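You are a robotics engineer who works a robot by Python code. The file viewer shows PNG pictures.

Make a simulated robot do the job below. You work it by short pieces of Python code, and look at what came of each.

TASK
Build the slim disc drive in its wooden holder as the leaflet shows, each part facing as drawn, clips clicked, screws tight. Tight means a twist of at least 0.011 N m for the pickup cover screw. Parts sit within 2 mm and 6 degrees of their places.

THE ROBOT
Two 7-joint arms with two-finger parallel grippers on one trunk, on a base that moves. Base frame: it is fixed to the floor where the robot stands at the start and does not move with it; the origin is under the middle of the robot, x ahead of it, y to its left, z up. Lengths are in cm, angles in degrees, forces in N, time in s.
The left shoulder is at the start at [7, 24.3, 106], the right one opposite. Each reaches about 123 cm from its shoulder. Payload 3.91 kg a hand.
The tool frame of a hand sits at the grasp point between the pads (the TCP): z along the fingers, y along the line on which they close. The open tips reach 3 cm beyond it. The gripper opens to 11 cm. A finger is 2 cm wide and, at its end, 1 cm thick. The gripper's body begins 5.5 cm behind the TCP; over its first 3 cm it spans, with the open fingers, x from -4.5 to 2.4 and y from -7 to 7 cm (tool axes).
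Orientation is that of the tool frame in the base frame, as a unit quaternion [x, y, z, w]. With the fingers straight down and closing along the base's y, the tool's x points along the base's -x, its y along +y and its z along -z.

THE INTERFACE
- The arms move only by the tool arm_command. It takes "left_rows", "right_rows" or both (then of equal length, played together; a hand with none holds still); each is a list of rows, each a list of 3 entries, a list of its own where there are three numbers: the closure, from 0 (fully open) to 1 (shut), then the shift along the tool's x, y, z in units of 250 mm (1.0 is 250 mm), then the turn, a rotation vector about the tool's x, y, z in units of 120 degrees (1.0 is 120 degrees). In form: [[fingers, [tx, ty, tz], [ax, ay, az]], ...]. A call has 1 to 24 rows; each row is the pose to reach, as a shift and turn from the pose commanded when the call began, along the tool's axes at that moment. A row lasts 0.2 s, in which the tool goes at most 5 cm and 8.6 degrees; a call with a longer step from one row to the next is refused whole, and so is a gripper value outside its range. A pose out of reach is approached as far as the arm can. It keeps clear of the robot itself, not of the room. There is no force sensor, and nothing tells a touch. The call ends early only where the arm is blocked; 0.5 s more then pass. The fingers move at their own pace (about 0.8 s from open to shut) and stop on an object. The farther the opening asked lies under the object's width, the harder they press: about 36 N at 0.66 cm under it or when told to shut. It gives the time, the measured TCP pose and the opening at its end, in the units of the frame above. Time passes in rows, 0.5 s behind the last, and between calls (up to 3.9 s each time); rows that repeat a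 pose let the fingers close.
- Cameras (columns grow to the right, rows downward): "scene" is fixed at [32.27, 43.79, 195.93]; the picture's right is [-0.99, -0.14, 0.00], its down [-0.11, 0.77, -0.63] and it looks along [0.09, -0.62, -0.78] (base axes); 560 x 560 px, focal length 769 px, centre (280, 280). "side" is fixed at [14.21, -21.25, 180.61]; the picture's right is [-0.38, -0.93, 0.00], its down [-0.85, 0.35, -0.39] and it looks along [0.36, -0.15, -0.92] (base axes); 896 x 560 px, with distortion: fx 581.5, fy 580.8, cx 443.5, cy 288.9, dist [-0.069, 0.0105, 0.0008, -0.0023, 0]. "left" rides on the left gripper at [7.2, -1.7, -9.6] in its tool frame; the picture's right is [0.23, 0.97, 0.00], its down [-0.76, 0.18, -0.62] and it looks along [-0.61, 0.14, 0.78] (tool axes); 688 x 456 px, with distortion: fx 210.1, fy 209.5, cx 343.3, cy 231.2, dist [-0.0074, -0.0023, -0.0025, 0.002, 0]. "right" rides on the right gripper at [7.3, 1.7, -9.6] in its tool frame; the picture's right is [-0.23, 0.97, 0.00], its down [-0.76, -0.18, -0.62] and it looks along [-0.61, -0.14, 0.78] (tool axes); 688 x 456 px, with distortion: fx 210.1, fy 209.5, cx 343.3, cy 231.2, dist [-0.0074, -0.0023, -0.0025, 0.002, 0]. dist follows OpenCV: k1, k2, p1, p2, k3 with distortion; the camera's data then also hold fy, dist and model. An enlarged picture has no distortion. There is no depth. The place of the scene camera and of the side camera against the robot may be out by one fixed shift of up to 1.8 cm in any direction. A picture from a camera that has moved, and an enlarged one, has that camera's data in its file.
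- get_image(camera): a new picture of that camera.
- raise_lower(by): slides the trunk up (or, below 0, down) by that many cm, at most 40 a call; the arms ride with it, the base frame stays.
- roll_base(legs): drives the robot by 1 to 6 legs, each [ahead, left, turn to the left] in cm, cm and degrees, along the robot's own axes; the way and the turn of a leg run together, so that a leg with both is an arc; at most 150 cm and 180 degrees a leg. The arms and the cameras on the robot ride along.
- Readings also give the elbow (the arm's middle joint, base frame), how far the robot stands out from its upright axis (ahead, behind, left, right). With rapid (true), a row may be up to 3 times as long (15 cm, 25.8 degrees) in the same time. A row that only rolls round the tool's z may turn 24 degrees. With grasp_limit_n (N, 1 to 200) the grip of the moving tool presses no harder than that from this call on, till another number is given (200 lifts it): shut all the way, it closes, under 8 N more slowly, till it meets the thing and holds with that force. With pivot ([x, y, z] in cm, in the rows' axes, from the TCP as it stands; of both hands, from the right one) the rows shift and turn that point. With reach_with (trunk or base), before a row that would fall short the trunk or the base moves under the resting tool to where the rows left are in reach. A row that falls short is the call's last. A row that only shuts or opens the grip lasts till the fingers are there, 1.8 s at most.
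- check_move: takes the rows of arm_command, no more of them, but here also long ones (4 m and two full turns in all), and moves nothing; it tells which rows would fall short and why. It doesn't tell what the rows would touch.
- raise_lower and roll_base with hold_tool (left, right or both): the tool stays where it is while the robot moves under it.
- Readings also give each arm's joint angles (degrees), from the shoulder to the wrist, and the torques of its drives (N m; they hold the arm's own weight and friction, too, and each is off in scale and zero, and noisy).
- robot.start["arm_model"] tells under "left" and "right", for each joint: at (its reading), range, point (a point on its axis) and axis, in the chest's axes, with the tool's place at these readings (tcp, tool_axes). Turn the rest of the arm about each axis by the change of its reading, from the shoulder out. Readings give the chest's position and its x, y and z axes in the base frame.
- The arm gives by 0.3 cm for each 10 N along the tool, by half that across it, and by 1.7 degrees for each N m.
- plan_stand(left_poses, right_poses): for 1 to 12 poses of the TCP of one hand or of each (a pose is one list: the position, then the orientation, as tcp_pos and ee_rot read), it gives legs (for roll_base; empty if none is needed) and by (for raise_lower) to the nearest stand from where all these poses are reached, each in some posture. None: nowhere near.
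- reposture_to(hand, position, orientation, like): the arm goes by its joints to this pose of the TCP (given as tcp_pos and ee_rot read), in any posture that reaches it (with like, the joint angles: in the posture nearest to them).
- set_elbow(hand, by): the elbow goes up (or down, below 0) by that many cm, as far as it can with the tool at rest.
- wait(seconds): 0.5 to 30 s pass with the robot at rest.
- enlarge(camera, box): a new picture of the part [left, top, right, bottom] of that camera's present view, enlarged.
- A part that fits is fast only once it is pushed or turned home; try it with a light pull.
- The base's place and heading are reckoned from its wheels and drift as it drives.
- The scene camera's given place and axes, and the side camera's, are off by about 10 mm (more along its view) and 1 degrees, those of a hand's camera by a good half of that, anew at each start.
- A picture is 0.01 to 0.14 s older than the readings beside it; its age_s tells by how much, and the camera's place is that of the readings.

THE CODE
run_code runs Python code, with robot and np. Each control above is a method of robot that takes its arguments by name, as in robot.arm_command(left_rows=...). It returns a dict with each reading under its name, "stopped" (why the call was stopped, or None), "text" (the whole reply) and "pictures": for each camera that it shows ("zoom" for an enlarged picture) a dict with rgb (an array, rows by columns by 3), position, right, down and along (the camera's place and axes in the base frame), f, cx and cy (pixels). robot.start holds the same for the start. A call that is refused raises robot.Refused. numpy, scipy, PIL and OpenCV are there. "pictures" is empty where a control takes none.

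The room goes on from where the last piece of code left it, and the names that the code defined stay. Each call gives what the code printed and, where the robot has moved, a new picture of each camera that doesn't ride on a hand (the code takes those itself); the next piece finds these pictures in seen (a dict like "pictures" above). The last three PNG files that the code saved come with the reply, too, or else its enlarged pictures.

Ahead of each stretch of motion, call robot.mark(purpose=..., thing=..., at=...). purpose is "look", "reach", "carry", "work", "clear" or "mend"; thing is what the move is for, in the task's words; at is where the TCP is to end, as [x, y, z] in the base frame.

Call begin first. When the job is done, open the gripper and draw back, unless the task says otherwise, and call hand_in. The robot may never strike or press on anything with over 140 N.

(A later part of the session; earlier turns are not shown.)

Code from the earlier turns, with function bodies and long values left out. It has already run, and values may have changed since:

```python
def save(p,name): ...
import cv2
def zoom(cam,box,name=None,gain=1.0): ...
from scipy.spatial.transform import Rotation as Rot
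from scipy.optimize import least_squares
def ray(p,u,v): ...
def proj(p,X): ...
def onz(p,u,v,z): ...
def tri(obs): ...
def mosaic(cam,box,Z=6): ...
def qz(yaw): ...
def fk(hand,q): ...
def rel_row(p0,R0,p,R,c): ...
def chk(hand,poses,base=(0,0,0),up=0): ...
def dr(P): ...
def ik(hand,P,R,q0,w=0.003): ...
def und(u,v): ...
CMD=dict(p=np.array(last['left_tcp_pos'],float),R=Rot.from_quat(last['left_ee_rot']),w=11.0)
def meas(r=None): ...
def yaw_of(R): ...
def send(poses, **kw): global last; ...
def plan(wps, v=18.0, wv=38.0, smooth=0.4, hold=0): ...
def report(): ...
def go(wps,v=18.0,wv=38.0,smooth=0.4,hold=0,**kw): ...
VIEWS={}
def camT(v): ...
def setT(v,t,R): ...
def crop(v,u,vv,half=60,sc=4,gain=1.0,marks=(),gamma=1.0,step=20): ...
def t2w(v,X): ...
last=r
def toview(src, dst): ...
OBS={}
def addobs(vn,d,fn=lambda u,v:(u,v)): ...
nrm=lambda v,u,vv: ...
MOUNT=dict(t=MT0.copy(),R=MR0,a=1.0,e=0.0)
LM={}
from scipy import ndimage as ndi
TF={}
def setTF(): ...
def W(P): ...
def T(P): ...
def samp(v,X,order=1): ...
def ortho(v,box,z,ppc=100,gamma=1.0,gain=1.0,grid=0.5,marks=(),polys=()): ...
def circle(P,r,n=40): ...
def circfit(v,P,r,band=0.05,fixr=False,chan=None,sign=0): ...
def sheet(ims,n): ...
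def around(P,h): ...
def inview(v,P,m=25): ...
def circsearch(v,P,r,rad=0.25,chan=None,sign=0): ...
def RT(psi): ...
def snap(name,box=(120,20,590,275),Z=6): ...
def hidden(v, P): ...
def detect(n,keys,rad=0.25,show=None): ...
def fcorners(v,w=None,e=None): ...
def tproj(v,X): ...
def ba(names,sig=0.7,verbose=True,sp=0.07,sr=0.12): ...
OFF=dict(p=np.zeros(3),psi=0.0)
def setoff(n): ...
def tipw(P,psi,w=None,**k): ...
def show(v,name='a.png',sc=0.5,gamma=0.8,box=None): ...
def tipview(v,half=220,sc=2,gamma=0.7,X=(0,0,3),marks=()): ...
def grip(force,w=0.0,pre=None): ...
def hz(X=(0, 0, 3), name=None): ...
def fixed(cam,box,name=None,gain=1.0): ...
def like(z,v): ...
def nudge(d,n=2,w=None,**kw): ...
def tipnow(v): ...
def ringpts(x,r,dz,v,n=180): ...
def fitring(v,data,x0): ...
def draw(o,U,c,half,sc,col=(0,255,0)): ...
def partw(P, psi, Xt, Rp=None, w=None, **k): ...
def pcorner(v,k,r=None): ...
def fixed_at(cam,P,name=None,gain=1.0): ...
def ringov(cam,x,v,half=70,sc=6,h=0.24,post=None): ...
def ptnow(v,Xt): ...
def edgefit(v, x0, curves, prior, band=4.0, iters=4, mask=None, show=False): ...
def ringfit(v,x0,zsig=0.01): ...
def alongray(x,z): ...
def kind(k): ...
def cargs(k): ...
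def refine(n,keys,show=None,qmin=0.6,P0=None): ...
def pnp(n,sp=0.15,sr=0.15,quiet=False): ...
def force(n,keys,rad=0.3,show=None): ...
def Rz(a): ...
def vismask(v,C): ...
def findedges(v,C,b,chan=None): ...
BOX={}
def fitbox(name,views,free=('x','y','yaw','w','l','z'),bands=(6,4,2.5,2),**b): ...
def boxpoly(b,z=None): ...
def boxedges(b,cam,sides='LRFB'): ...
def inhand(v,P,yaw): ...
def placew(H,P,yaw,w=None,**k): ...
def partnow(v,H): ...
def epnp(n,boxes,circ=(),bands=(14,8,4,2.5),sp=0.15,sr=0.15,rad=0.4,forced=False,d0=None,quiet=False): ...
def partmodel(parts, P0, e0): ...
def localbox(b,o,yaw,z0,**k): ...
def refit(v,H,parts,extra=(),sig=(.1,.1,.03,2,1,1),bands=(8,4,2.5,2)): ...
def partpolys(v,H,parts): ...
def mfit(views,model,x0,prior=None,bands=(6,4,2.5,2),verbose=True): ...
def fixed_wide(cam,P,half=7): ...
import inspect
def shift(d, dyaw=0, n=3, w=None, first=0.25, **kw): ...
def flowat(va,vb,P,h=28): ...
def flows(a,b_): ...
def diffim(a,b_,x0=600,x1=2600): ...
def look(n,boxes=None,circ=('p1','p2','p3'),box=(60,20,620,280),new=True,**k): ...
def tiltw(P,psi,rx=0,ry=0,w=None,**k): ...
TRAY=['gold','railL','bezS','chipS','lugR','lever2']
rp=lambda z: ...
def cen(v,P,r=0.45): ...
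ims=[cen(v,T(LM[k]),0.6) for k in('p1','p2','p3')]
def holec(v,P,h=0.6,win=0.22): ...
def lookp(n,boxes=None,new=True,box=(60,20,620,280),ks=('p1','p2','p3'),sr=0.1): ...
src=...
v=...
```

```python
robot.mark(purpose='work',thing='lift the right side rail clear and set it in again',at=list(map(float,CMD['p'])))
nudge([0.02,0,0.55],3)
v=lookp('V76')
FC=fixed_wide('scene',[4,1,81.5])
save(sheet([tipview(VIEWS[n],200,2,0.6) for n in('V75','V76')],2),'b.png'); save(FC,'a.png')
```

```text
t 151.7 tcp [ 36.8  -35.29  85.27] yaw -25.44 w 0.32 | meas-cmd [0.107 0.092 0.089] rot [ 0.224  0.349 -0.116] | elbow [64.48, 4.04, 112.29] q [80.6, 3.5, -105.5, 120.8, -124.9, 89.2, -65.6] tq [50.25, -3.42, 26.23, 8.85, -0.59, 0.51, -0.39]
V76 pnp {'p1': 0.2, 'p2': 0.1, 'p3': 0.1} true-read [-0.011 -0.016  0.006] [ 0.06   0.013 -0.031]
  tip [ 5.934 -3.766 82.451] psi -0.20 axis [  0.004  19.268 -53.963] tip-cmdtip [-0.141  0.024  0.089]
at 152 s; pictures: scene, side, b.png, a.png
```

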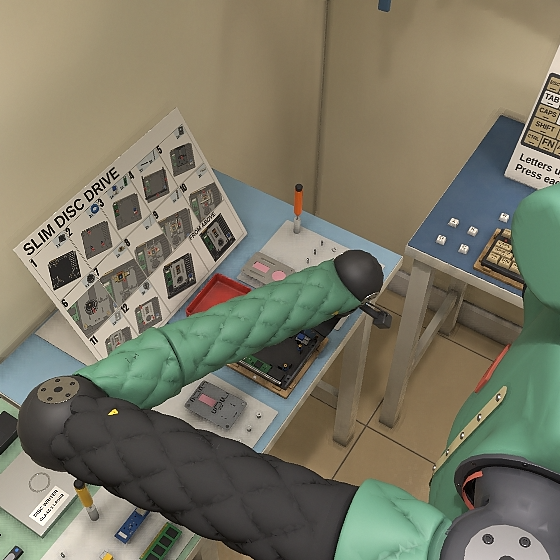

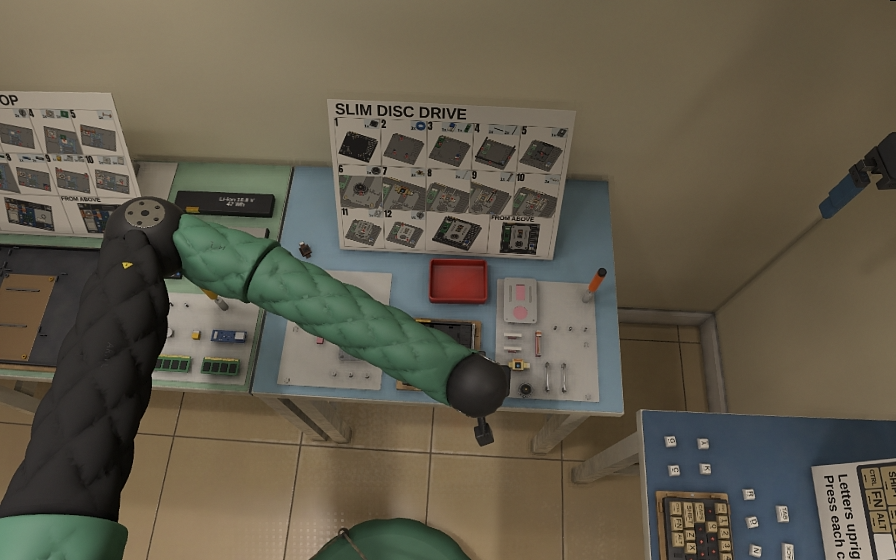

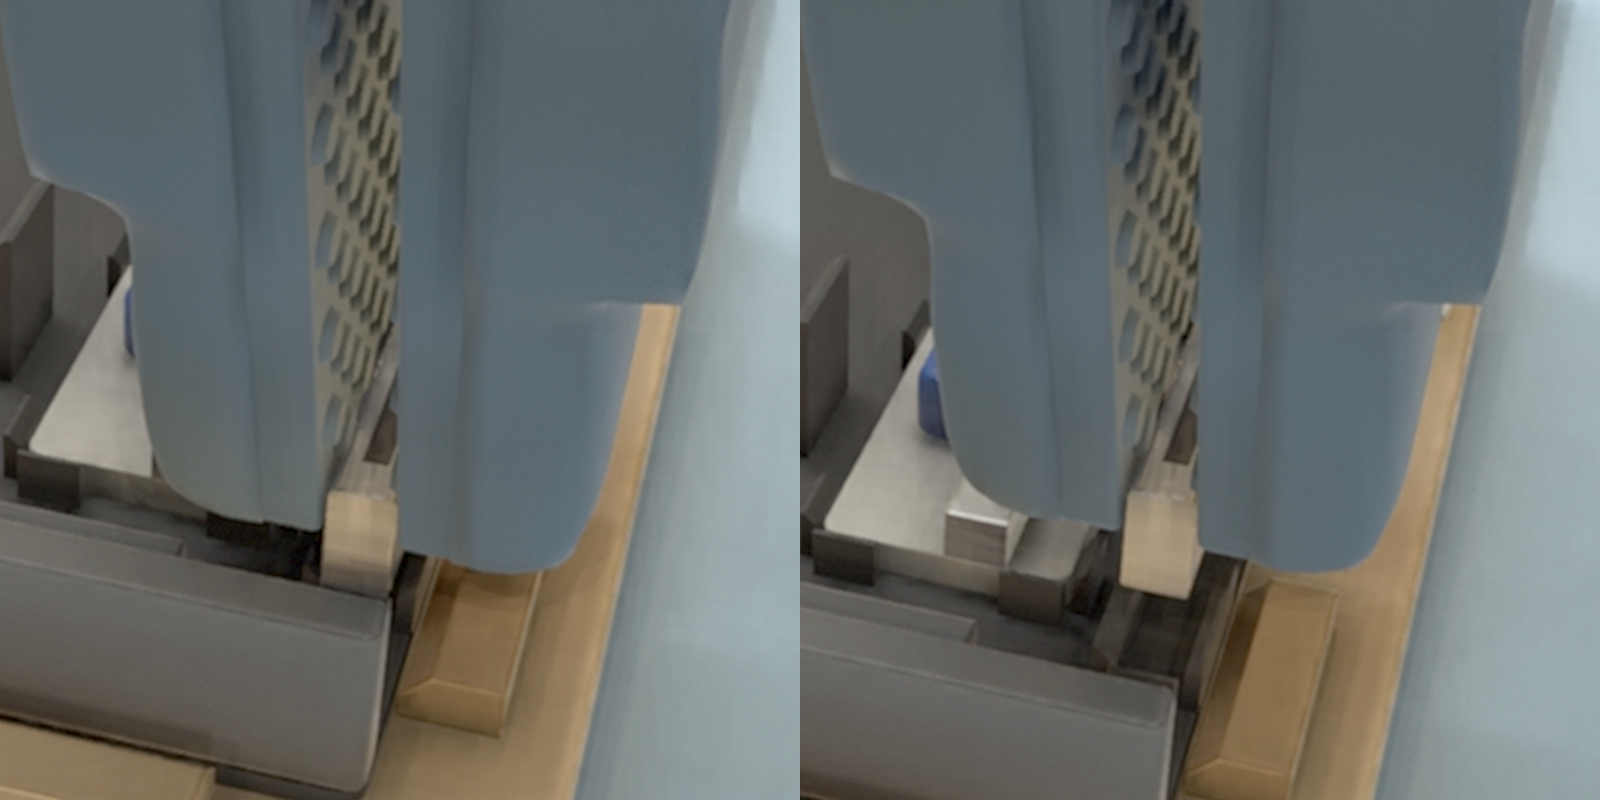

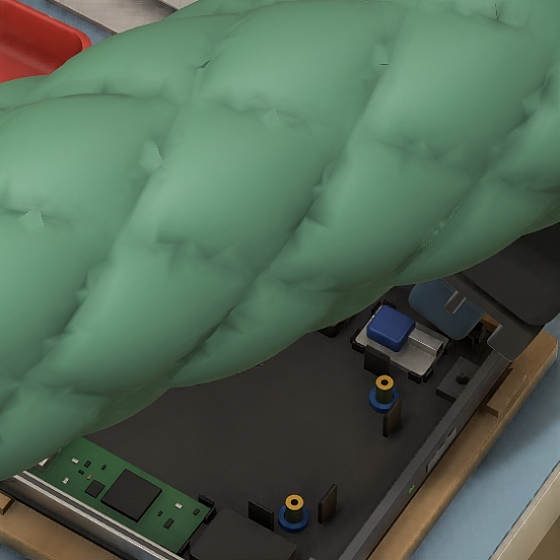

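```python
shift([0.01,-0.015,-0.64],-0.03,4)
v=lookp('V77')
save(sheet([tipview(VIEWS[n],200,2,0.6) for n in('V75','V77')],2),'b.png'); flows('V75','V77')
```

```text
t 152.6 tcp [ 36.78 -35.34  84.56] yaw -25.44 w 0.32 | meas-cmd [0.105 0.045 0.019] rot [ 0.2    0.239 -0.081] | elbow [64.79, 3.82, 111.91] q [80.3, 3.4, -106.0, 120.4, -125.6, 88.9, -65.6] tq [49.05, -2.19, 26.21, 10.32, -0.72, 0.24, -0.27]
V77 pnp {'p1': 0.2, 'p2': 0.1, 'p3': 0.2} true-read [-0.048 -0.015  0.031] [ 0.051  0.012 -0.048]
  tip [ 5.95  -3.757 81.767] psi -0.21 axis [ -0.014  19.363 -53.929] tip-cmdtip [-0.136  0.048  0.045]
V75 V77 {'p1': [3.0, 1.8], 'p2': [5.0, 2.8], 'p3': [4.0, 2.8], 'lug': [4.0, 2.9], 'pcb': [3.1, 1.8], 'wl': [4.5, 2.4], 'cleatFR': [6.7, 1.1], 'rail': [5.8, 2.9], 'lugL': [5.6, 2.8], 'peg': [2.5, 0.7], 'chip': [3.7, 2.1], 'pcbF': [4.1, 2.3], 'guide': [4.1, 2.3]}
at 153 s; pictures: scene, side, b.png
```

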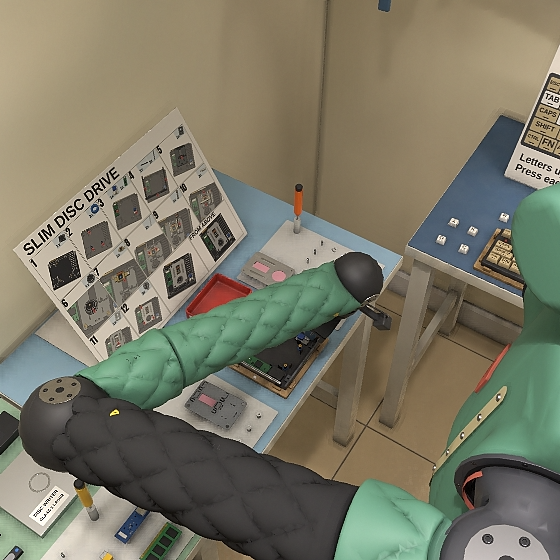

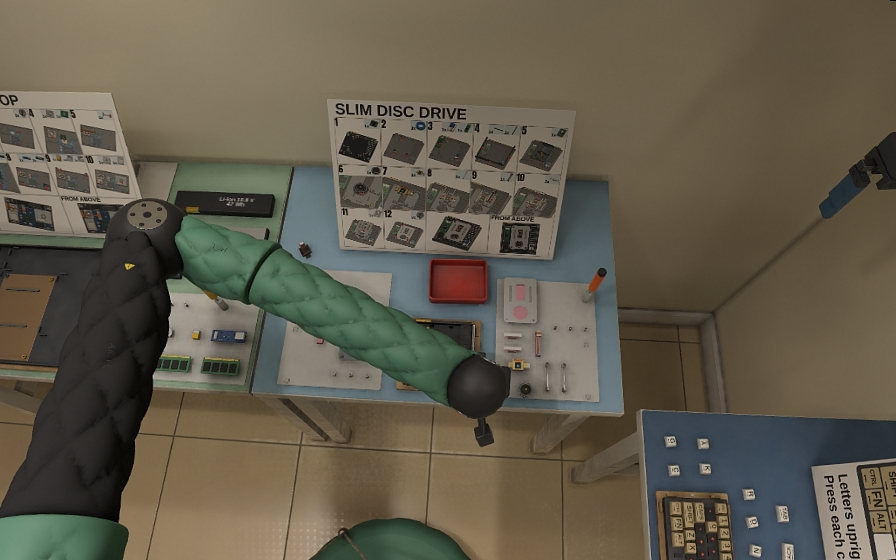

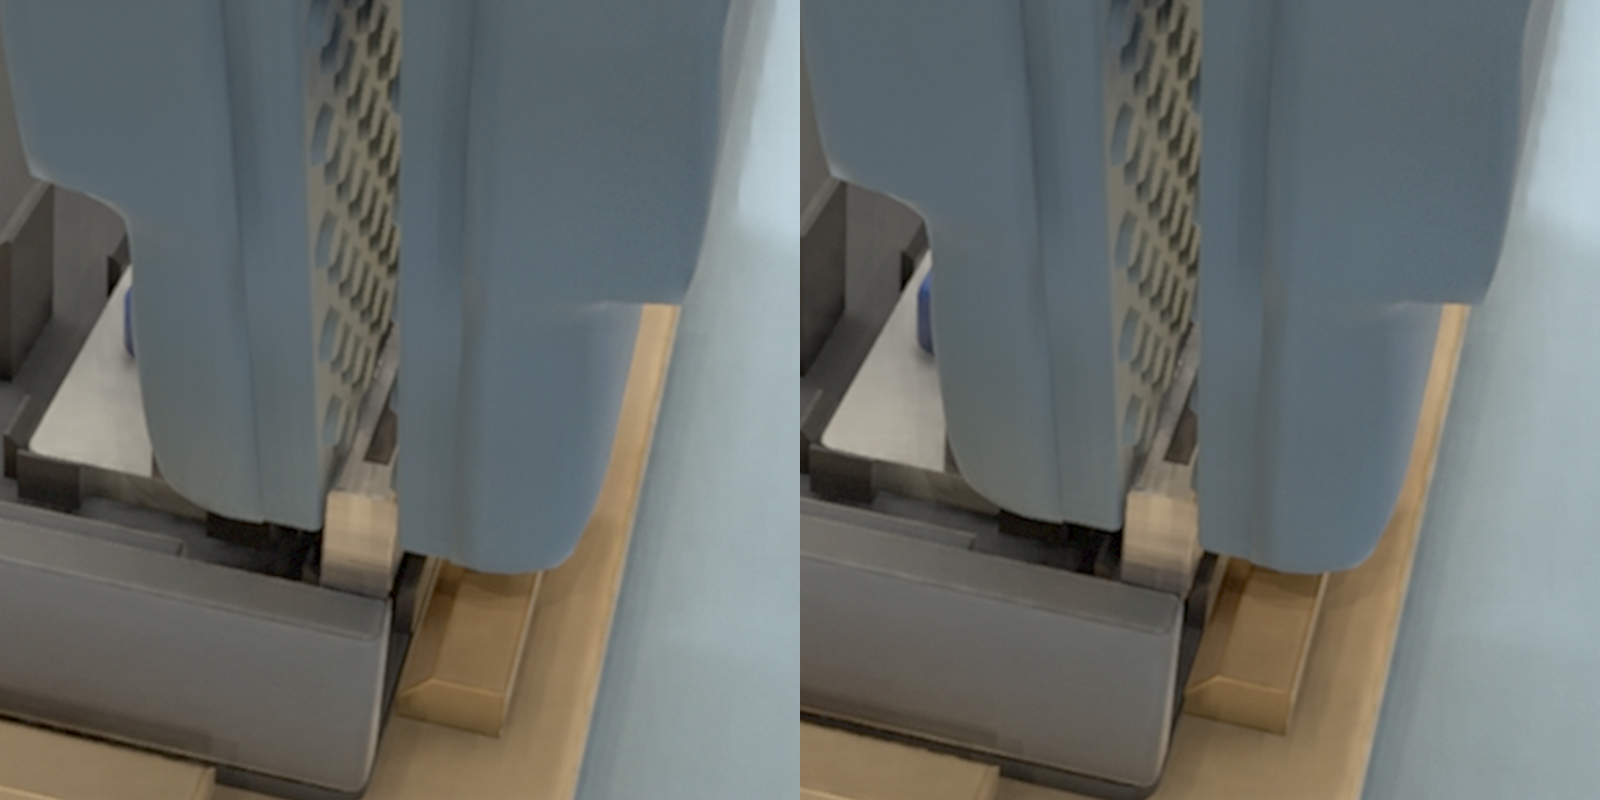

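```python
p0,R0=CMD['p'].copy(),CMD['R']; pPin,RPin=p0.copy(),R0
robot.mark(purpose='work',thing='press the right side rail home',at=list(map(float,tipw([6.1,0.4,81.675],0)['p'])))
send([(p0+[0,0,0.03],R0,0.8),(p0+[0,0,0.05],R0,0.8)])
OFF['p']=np.array([-0.11,-0.03,0.02]); OFF['psi']=-0.1
go([dict(p=p0+[0,0,0.8],v=5),tipw([6.08,0.4,82.3],0,0.1,v=8),tipw([6.08,0.4,81.85],0,0.1,v=3),tipw([6.08,0.4,81.675-0.78],0,0.1,v=1.5)],smooth=0.3,hold=1)
v=lookp('V78')
robot.mark(purpose='work',thing='light pull on the right side rail',at=list(map(float,pPin)))
go([tipw([6.08,0.4,82.4],0,0.3,v=6),dict(p=pPin+TF['R'].apply([0,0.2,0.9]),R=RPin,w=0.8,v=8),dict(p=pPin+[0,0,-0.07],v=3)],smooth=0.3)
send([(CMD['p'],CMD['R'],0.12)],grasp_limit_n=15); report()
v=lookp('V79')
if 0.2<last['left_width']<0.48:
    nudge([0,0,0.22],2)
    v=lookp('V80')
    flows('V79','V80'); save(diffim('V79','V80'),'a.png')
    save(sheet([tipview(VIEWS[n],200,2,0.6) for n in('V79','V80')],2),'b.png')
```

```text
t 155.8 tcp [ 41.44 -37.57  84.56] yaw -25.18 w 0.01 | meas-cmd [0.052 0.157 0.685] rot [ 0.174 -0.274 -0.008] | elbow [65.18, 6.2, 110.09] q [77.8, 6.5, -99.2, 109.7, -105.5, 84.4, -81.7] tq [44.19, -5.46, 15.85, 5.52, -0.6, -0.94, -0.26]
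V78 {'gold': [0.9], 'railL': [0.5, 1.0, 0.3], 'bezS': [0.5, 0.9], 'chipS': [None, 0.8, 1.3, 1.4], 'lugR': [0.9, 0.5, 0.5], 'lever2': [0.5, 0.5, 0.8], 'p3': 13.9} sd 0.023
  tip [ 6.175  0.324 82.047] psi -0.38 axis [2.813 0.851] tip-cmdtip [-0.015 -0.106  1.172] true-read [ 0.002 -0.13   0.483] [-3.083  0.695 -0.457]
t 157.9 tcp [ 36.68 -35.05  84.62] yaw -25.10 w 0.8 | meas-cmd [0.005 0.335 0.149] rot [0.036 0.296 0.254] | elbow [64.78, 3.53, 112.06] q [80.4, 3.4, -106.1, 120.7, -125.5, 88.8, -65.0] tq [48.22, -3.06, 27.1, 8.69, -0.61, 0.48, -0.31]
t 159.0 tcp [ 36.7  -35.03  84.65] yaw -25.13 w 0.28 | meas-cmd [0.025 0.355 0.179] rot [-0.178 -0.139  0.228] | elbow [64.84, 3.64, 112.34] q [80.5, 3.3, -106.3, 120.8, -126.0, 89.0, -64.7] tq [48.09, -1.87, 26.67, 9.17, -0.55, 0.21, -0.5]
V79 pnp {'p1': 0.1, 'p2': 0.2, 'p3': 0.2} true-read [ 0.166 -0.009 -0.024] [ 0.017  0.042 -0.022]
  tip [ 5.919 -3.932 81.811] psi 0.13 axis [  0.012  19.804 -53.769] tip-cmdtip [-0.167 -0.127  0.159]
t 159.4 tcp [ 36.64 -35.25  84.8 ] yaw -25.13 w 0.27 | meas-cmd [-0.035  0.135  0.109] rot [-0.178 -0.139  0.228] | elbow [65.17, 3.57, 112.06] q [80.6, 3.4, -106.2, 120.9, -125.8, 89.0, -64.8] tq [48.52, -2.31, 26.5, 10.35, -0.52, 0.47, -0.47]
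V80 pnp {'p1': 0.1, 'p2': 0.1, 'p3': 0.1} true-read [-0.067 -0.004 -0.029] [ 0.017 -0.004 -0.043]
  tip [ 5.913 -3.888 81.955] psi 0.10 axis [  0.063  19.803 -53.769] tip-cmdtip [-0.173 -0.083  0.083]
V79 V80 {'p1': [0.6, -7.8], 'p2': [0.1, -10.6], 'p3': [0.7, -11.4], 'lug': [3.4, -12.0], 'pcb': [0.7, -7.6], 'wl': [0.7, -9.2], 'cleatFR': [2.1, -12.9], 'rail': [-0.2, -10.3], 'lugL': [0.0, -10.9], 'peg': [6.2, -7.2], 'chip': [0.8, -8.4], 'pcbF': [0.4, -9.0], 'guide': [0.4, -9.0]}
at 159 s; pictures: scene, side, a.png, b.png
```

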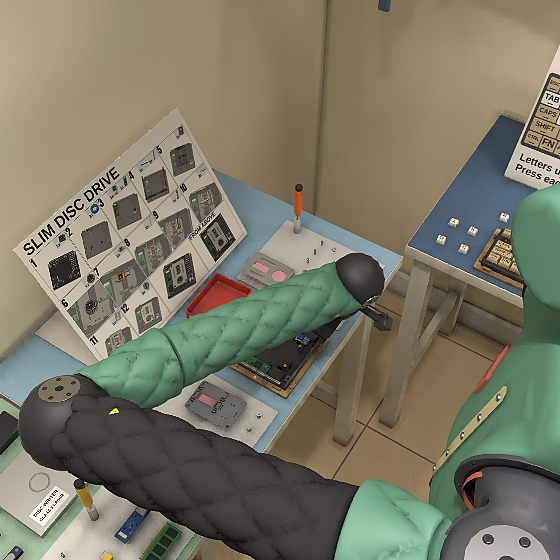

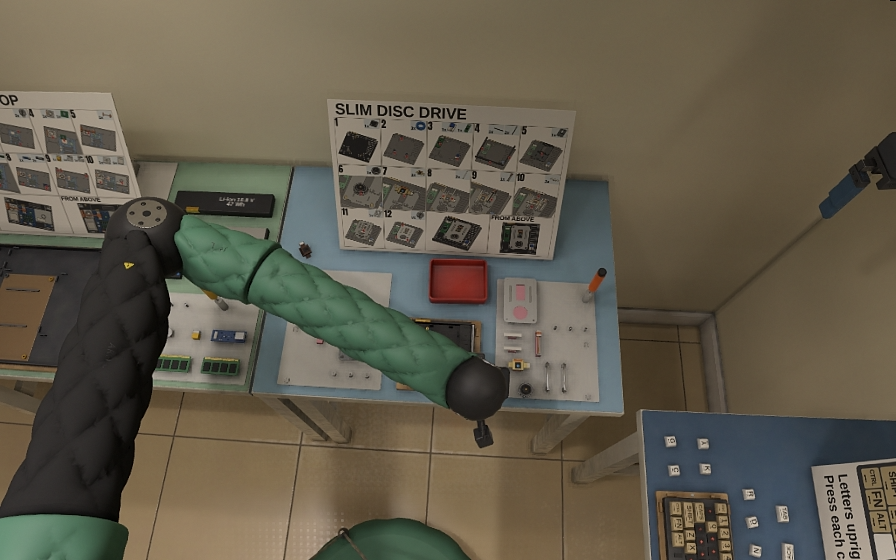

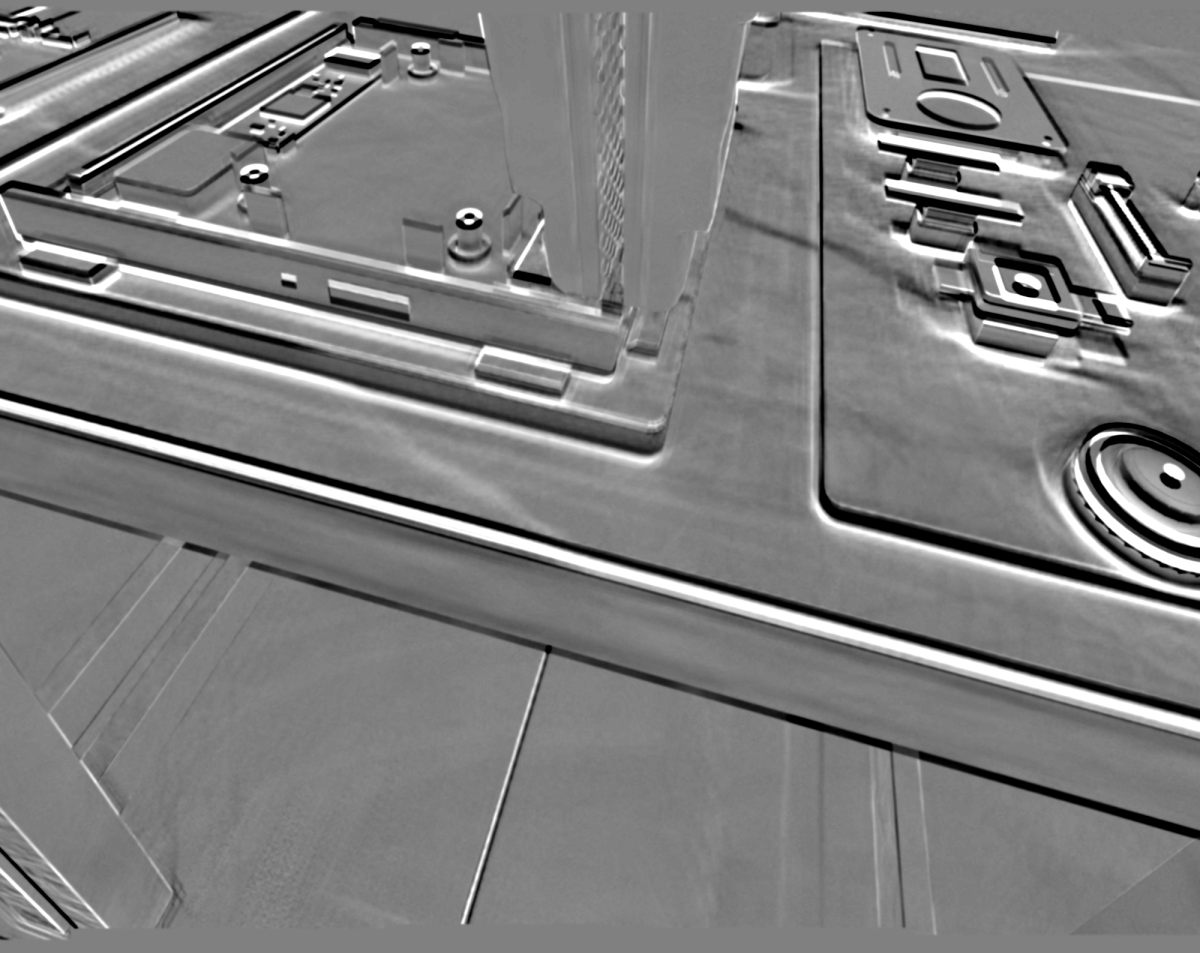

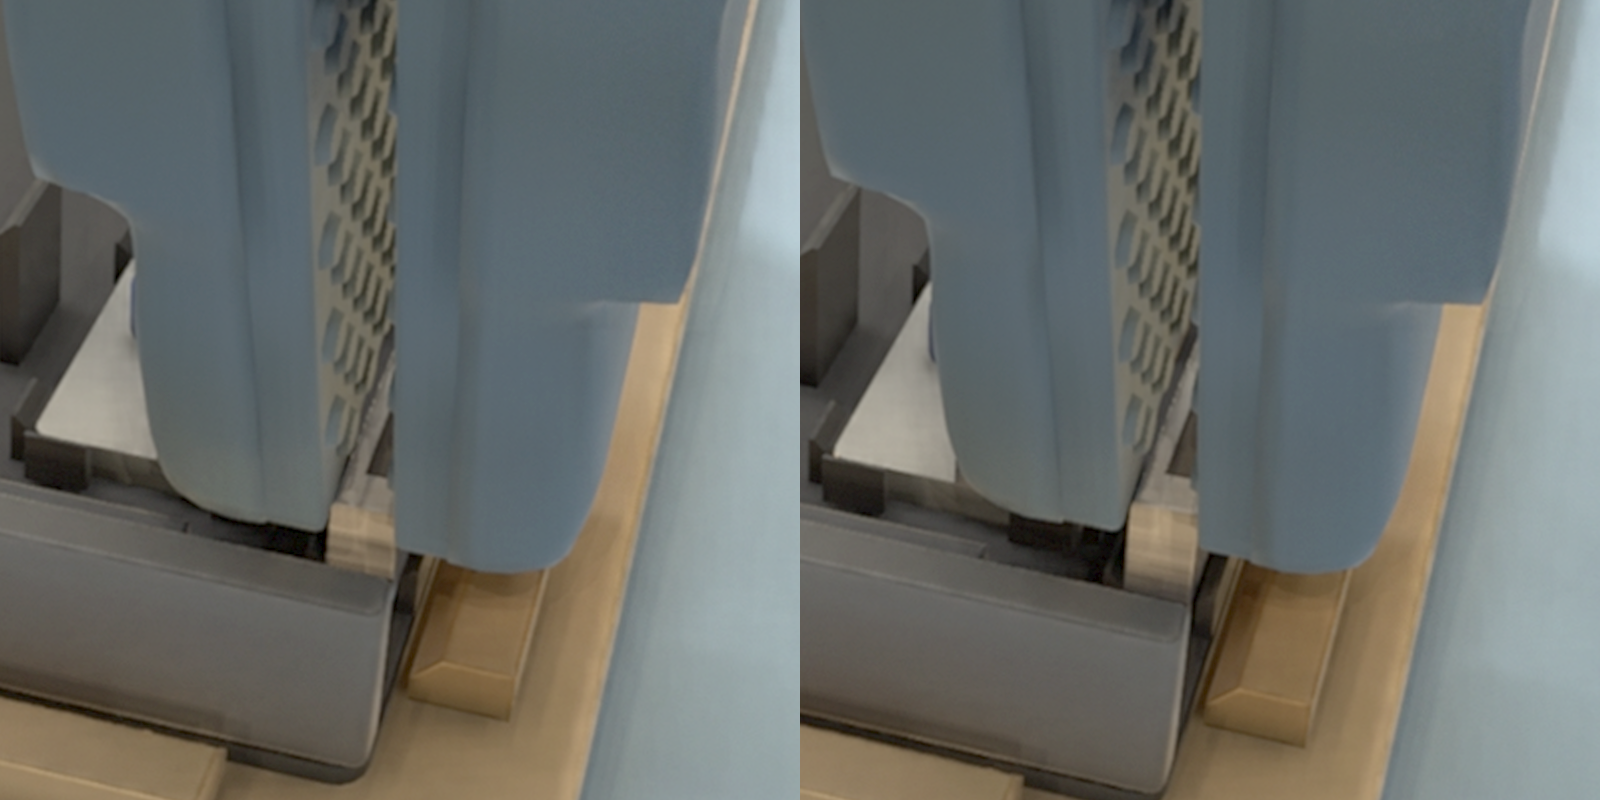

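```python
def relmove(a,b_,mask):
    # hand's move between two views, from tracked corners on the still bench (mask: function of bench point)
    va,vb=VIEWS[a],VIEWS[b_]
    ga=cv2.cvtColor(va['rgb'],cv2.COLOR_RGB2GRAY); gb=cv2.cvtColor(vb['rgb'],cv2.COLOR_RGB2GRAY)
    c=cv2.goodFeaturesToTrack(cv2.GaussianBlur(ga,(0,0),1.5),1500,0.003,20,blockSize=9)[:,0]
    X=[];U=[]
    for u in c:
        try: P=T(onz(va,u[0],u[1],81.0))
        except Exception: continue
        z=mask(P)
        if z is None: continue
        Q=onz(va,u[0],u[1],z)
        if vismask(va,np.array([Q]))[0]: X.append(Q);U.append(u)
    X=np.array(X);U=np.float32(U)
    q,st,er=cv2.calcOpticalFlowPyrLK(ga,gb,U[:,None],None,winSize=(25,25),maxLevel=3); ok=st[:,0]>0; X=X[ok]; q=q[ok,0]
    def f(d):
        Rt=Rot.from_rotvec(np.radians(d[3:]))*va['tR']; tip=va['tp']+va['tR'].apply([0,0,3])+d[:3]; p=tip-Rt.apply([0,0,3])
        Y=(Rt*MOUNT['R']).inv().apply(X-p-Rt.apply(MOUNT['t'])); return (Y[:,:2]/Y[:,2:]*vb['f']+[vb['cx'],vb['cy']]-q).ravel()
    s=least_squares(f,np.zeros(6),loss='cauchy',f_scale=0.4)
    return TF['R'].inv().apply(s.x[:3]),TF['R'].inv().apply(s.x[3:]),len(X),float(np.median(np.abs(s.fun)))
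still=lambda P: 80.8 if (6.6<abs(P[0])<29 and -7.4<P[1]<16) or (abs(P[0])<7 and -7.6<P[1]<-6.5) else None
tray=lambda P: 81.4 if abs(P[0])<5.4 and -5.6<P[1]<6.5 else None
for a,b_ in(('V39','V40'),('V40','V41'),('V41','V42'),('V45','V47'),('V47','V48'),('V48','V49'),('V49','V50'),('V50','V51'),('V51','V52'),('V53','V54'),('V54','V55'),('V59','V60'),('V60','V61'),('V61','V62'),('V65','V66'),('V66','V67'),('V73','V74'),('V74','V75'),('V75','V76'),('V76','V77'),('V79','V80')):
    dc=TF['R'].inv().apply(VIEWS[b_]['cmd'][0]-VIEWS[a]['cmd'][0]); r=relmove(a,b_,still); r2=relmove(a,b_,tray)
    print(a,b_,'cmd',np.round(dc,2),'still',np.round(r[0],3),r[2],round(r[3],2),'| vs tray',np.round(r2[0],3),np.round(r2[1]-r[1],2),r2[2],round(r2[3],2))
```

```text
V39 V40 cmd [ 0.02 -0.02 -0.63] still [-0.011  0.004 -0.589] 29 0.32 | vs tray [ 0.025 -0.002 -0.564] [-0.13  0.09  0.04] 124 0.3
V40 V41 cmd [ 0.    0.   -0.55] still [-0.034 -0.058 -0.108] 24 0.21 | vs tray [ 0.009 -0.034 -0.088] [-0.04  0.03 -0.03] 128 0.17
V41 V42 cmd [0.   0.   0.62] still [-0.     0.028  0.118] 23 0.2 | vs tray [-0.     0.002 -0.   ] [ 0.47  0.19 -0.01] 125 0.07
V45 V47 cmd [-0.11 -0.02 -0.72] still [-0.061  0.006 -0.728] 159 0.72 | vs tray [-0.074 -0.001 -0.696] [-0.02  0.17  0.18] 124 0.72
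V47 V48 cmd [ 0.02 -0.   -0.42] still [ 0.01   0.002 -0.063] 186 0.14 | vs tray [ 0.017  0.    -0.047] [ 0.    0.07 -0.1 ] 130 0.08
V48 V49 cmd [0.   0.   0.62] still [-0.043  0.015  0.174] 181 0.28 | vs tray [-0.029  0.017  0.152] [-0.   -0.09 -0.04] 127 0.13
V49 V50 cmd [ 0.02 -0.01 -0.12] still [ 0.137 -0.035 -0.045] 190 0.24 | vs tray [ 0.049 -0.035 -0.039] [0.   0.03 0.09] 129 0.14
V50 V51 cmd [ 0.    0.   -0.72] still [-0.063  0.005 -0.125] 187 0.17 | vs tray [-0.019  0.017 -0.114] [-0.    0.01 -0.03] 128 0.13
V51 V52 cmd [0.   0.   0.82] still [ 0.04  -0.003  0.265] 184 0.34 | vs tray [ 0.     0.002 -0.002] [-0.11 -0.73  0.02] 126 0.19
V53 V54 cmd [ 0.04  0.06 -0.56] still [ 0.039  0.123 -0.526] 16 0.41 | vs tray [ 0.031  0.112 -0.538] [-0.19  0.08 -0.14] 146 0.77
V54 V55 cmd [0.   0.   0.26] still [ 0.006 -0.004  0.241] 13 0.21 | vs tray [ 0.005 -0.008  0.24 ] [ 0.09  0.01 -0.03] 149 0.21
V59 V60 cmd [0.02 0.03 0.  ] still [-0.012  0.02   0.008] 14 0.17 | vs tray [0.02  0.021 0.008] [-0.01  0.01 -0.02] 149 0.17
V60 V61 cmd [0.   0.   0.17] still [-0.01   0.003  0.031] 12 0.09 | vs tray [-0.008  0.002  0.032] [ 0.02  0.   -0.  ] 144 0.06
V61 V62 cmd [0.   0.   0.13] still [0.011 0.05  0.228] 13 0.17 | vs tray [0.018 0.048 0.228] [ 0.09 -0.01 -0.02] 149 0.18
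V65 V66 cmd [-0.04 -0.04 -0.6 ] still [-0.102 -0.022 -0.557] 227 0.7 | vs tray [-0.078 -0.041 -0.504] [ 0.27 -0.21 -0.2 ] 48 0.35
V66 V67 cmd [0.   0.   0.22] still [0.026 0.038 0.238] 218 0.33 | vs tray [-0.007  0.007 -0.011] [ 0.13  1.13 -0.04] 42 0.11
V73 V74 cmd [-0.02 -0.06 -0.57] still [-0.001 -0.037 -0.513] 274 0.85 | vs tray [-0.059 -0.055 -0.498] [ 0.17  0.01 -0.12] 50 0.27
V74 V75 cmd [0.   0.   0.24] still [-0.046 -0.015  0.128] 262 0.22 | vs tray [-0.022 -0.006  0.125] [-0.06 -0.    0.05] 50 0.12
V75 V76 cmd [ 0.02 -0.    0.55] still [0.024 0.015 0.65 ] 259 1.27 | vs tray [0.025 0.015 0.622] [-0.18 -0.01  0.  ] 50 0.27
V76 V77 cmd [ 0.01 -0.02 -0.64] still [ 0.054  0.039 -0.699] 282 1.21 | vs tray [ 0.016  0.009 -0.666] [ 0.16 -0.02 -0.02] 57 0.34
V79 V80 cmd [0.   0.   0.22] still [-0.005  0.047  0.164] 265 0.22 | vs tray [-0.01   0.051  0.154] [-0.09 -0.03 -0.  ] 50 0.14
at 159 s; pictures: none, as the robot has not moved
```

```python
robot.mark(purpose='work',thing='lift the right side rail clear and set it in again',at=list(map(float,CMD['p'])))
p0,R0=CMD['p'].copy(),CMD['R']; d=TF['R'].apply([0.015,-0.03,0]); w0=CMD['w']
send([(p0+d+[0,0,z],R0,w0) for z in(0.35,0.65,0.65,0.35,0.1,-0.03)]); report()
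v=lookp('V81')
save(sheet([tipview(VIEWS[n],200,2,0.6) for n in('V79','V81')],2),'b.png'); flows('V79','V81')
fitbox('blk',['V45','V49','V53','V59','V73','V76'],c=[4.5,2.2],yaw=0,w=1.9,l=6.7,z=81.56,t=0,m=0.4,n=24,sides='R',free=('x','z'),bands=(5,3,2))
```

```text
t 161.2 tcp [ 36.64 -35.26  84.76] yaw -25.13 w 0.27 | meas-cmd [-0.002  0.126  0.099] rot [-0.178 -0.139  0.228] | elbow [65.17, 3.57, 112.06] q [80.7, 3.3, -106.2, 120.8, -125.8, 88.9, -64.7] tq [49.15, -2.49, 27.25, 9.52, -0.57, 0.21, -0.3]
V81 pnp {'p1': 0.3, 'p2': 0.1, 'p3': 0.2} true-read [-0.086 -0.002 -0.021] [ 0.02   0.    -0.097]
  tip [ 5.904 -3.881 81.924] psi 0.05 axis [  0.077  19.806 -53.768] tip-cmdtip [-0.196 -0.046  0.082]
V79 V81 {'p1': [1.2, -6.5], 'p2': [0.7, -9.2], 'p3': [0.3, -9.9], 'lug': [1.5, -10.6], 'pcb': [1.6, -6.4], 'wl': [1.8, -7.9], 'cleatFR': [3.1, -10.9], 'rail': [1.2, -9.1], 'lugL': [1.1, -9.6], 'peg': [0.4, -6.4], 'chip': [1.6, -7.2], 'pcbF': [1.2, -7.8], 'guide': [1.2, -7.9]}
blk  fit [ 4.499 81.592] n 72 med 0.24
at 161 s; pictures: scene, side, b.png
```

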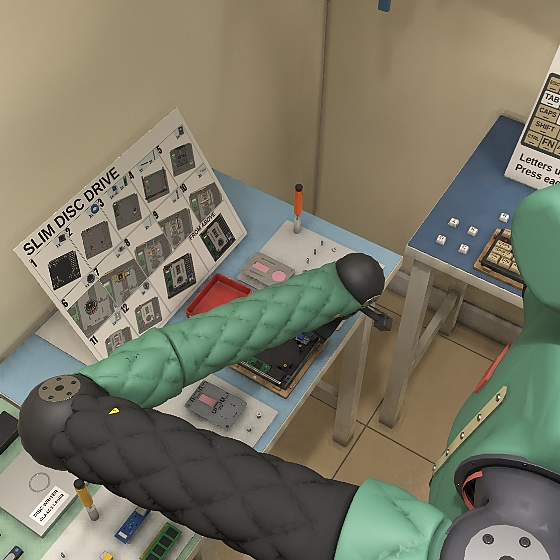

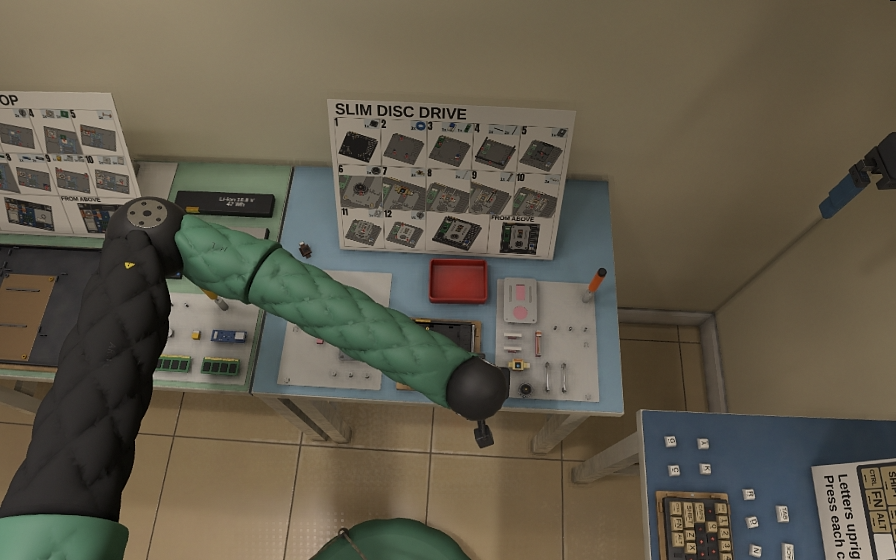

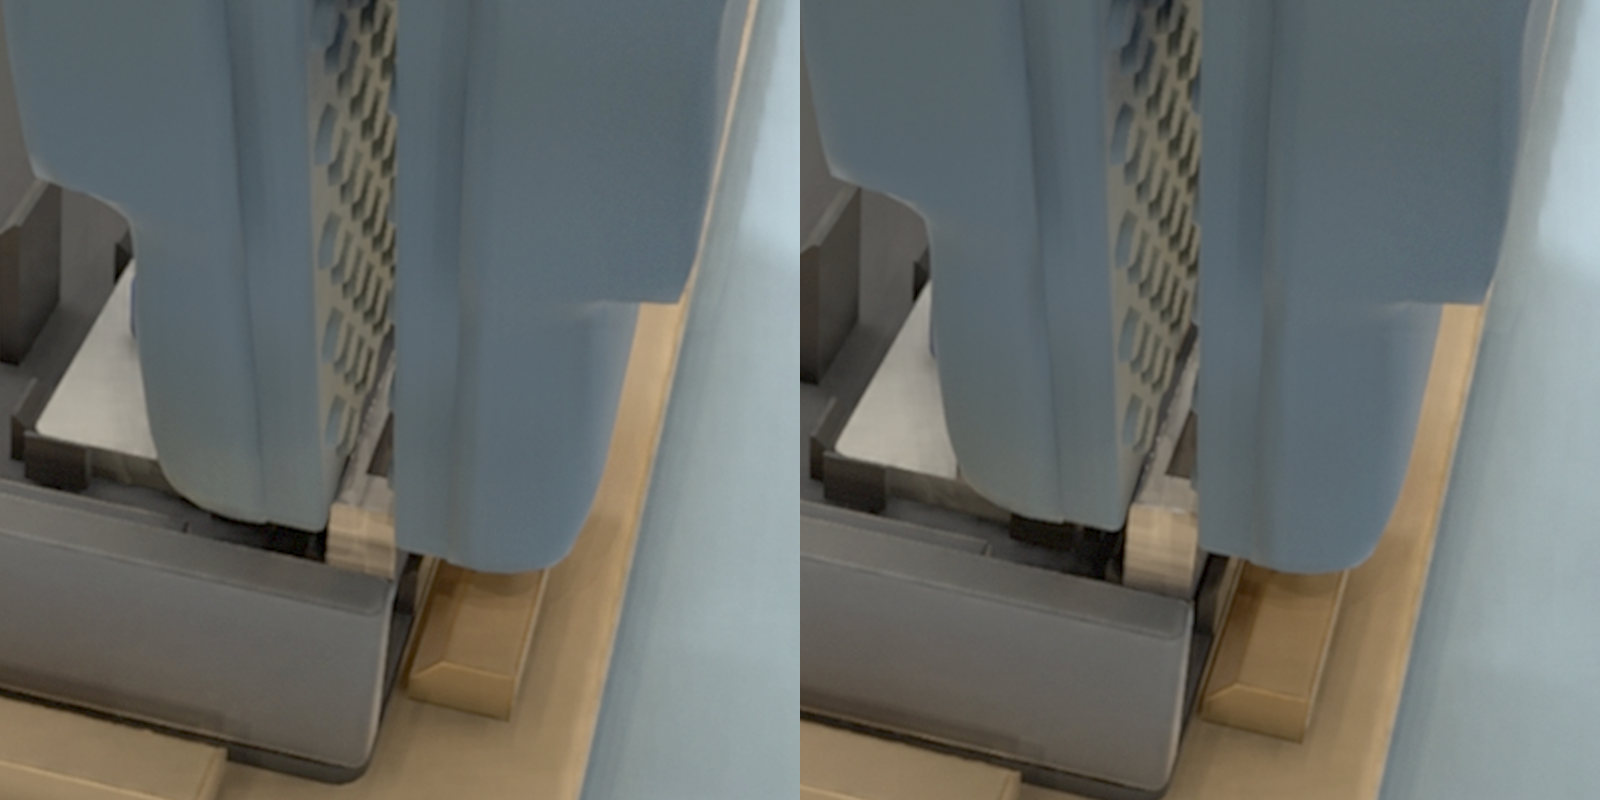

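```python
def lookp(n,boxes=None,new=True,box=(60,20,620,280),ks=('p1','p2','p3'),sr=0.1,dz=0):
    v=snap(n,box) if new else VIEWS[n]
    p=v['tcp']+TF['R'].apply([0,-0.05,-0.07]); pc=v['cmd'][0]+TF['R'].apply(OFF['p']); p[:2]=0.5*(p+pc)[:2]
    setT(v,p+v['R'].apply(MOUNT['t']),v['R']*MOUNT['R']); v['tp'],v['tR']=p,v['R']
    for key in [k for k in OBS if k[0]==n]: OBS.pop(key)
    for k in ks:
        P=T(LM[k])
        if inview(v,P,30) and vismask(v,np.array([LM[k]]))[0]:
            Q=holec(v,P)
            if Q is not None: OBS[(n,k)]=proj(v,W(Q))
    got=[k for (m,k) in OBS if m==n]
    if len(got)>=3 and not boxes: pnp(n,sr=sr); return v
    if len(got)>=2: pnp(n,quiet=True,sr=sr)
    keep={k:OBS[(n,k)] for (m,k) in OBS if m==n}
    d=np.r_[v['tp']-v['tcp'],np.degrees((v['tR']*v['R'].inv()).as_rotvec())]
    epnp2(n,boxes or TRAY,keep,d,(4,2.5,2) if len(got)>=2 else (10,6,4,2.5),sr=sr); return v
for n in('V70','V71','V72','V78'): lookp(n,new=False)
save(sheet([tipview(VIEWS[n],150,3,0.55) for n in('V71','V78')],2),'b.png')
# ribs' and block's height from the slanted and the steep views
save(sheet([ortho(VIEWS[n],(3.2,-1.6,6.4,2.2),z,120,0.55) for z in(81.5,81.6) for n in('V41','V45','V53','V76')],4),'a.png')
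```

```text
V70 pnp {'p1': 0.2, 'p2': 0.3, 'p3': 0.3} true-read [-0.059  0.049 -0.105] [ 0.073 -0.001 -0.04 ]
  tip [ 5.972  0.377 81.945] psi -0.06 axis [  0.3    -0.213 -57.299] tip-cmdtip [-0.132 -0.018  0.023]
V71 pnp {'p1': 0.3, 'p2': 0.2, 'p3': 0.2} true-read [ 0.1   -0.035 -0.037] [ 0.083  0.011 -0.021]
  tip [ 5.947  0.306 81.523] psi -0.04 axis [  0.288  -0.202 -57.299] tip-cmdtip [-0.117 -0.044 -0.039]
V72 pnp {'p1': 0.2, 'p2': 0.0, 'p3': 0.2} true-read [-0.063  0.035 -0.122] [0.001 0.003 0.118]
  tip [ 6.171  0.429 81.608] psi -0.15 axis [ -0.028   0.112 -57.3  ] tip-cmdtip [-0.109 -0.021  0.698]
V78 pnp {'p1': 0.1, 'p2': 0.1, 'p3': 0.1} true-read [-0.104 -0.029  0.023] [-0.01   0.001  0.047]
  tip [ 5.907  0.389 81.583] psi 0.14 axis [ -0.275   0.163 -57.299] tip-cmdtip [-0.283 -0.041  0.708]
at 161 s; pictures: b.png, a.png
```

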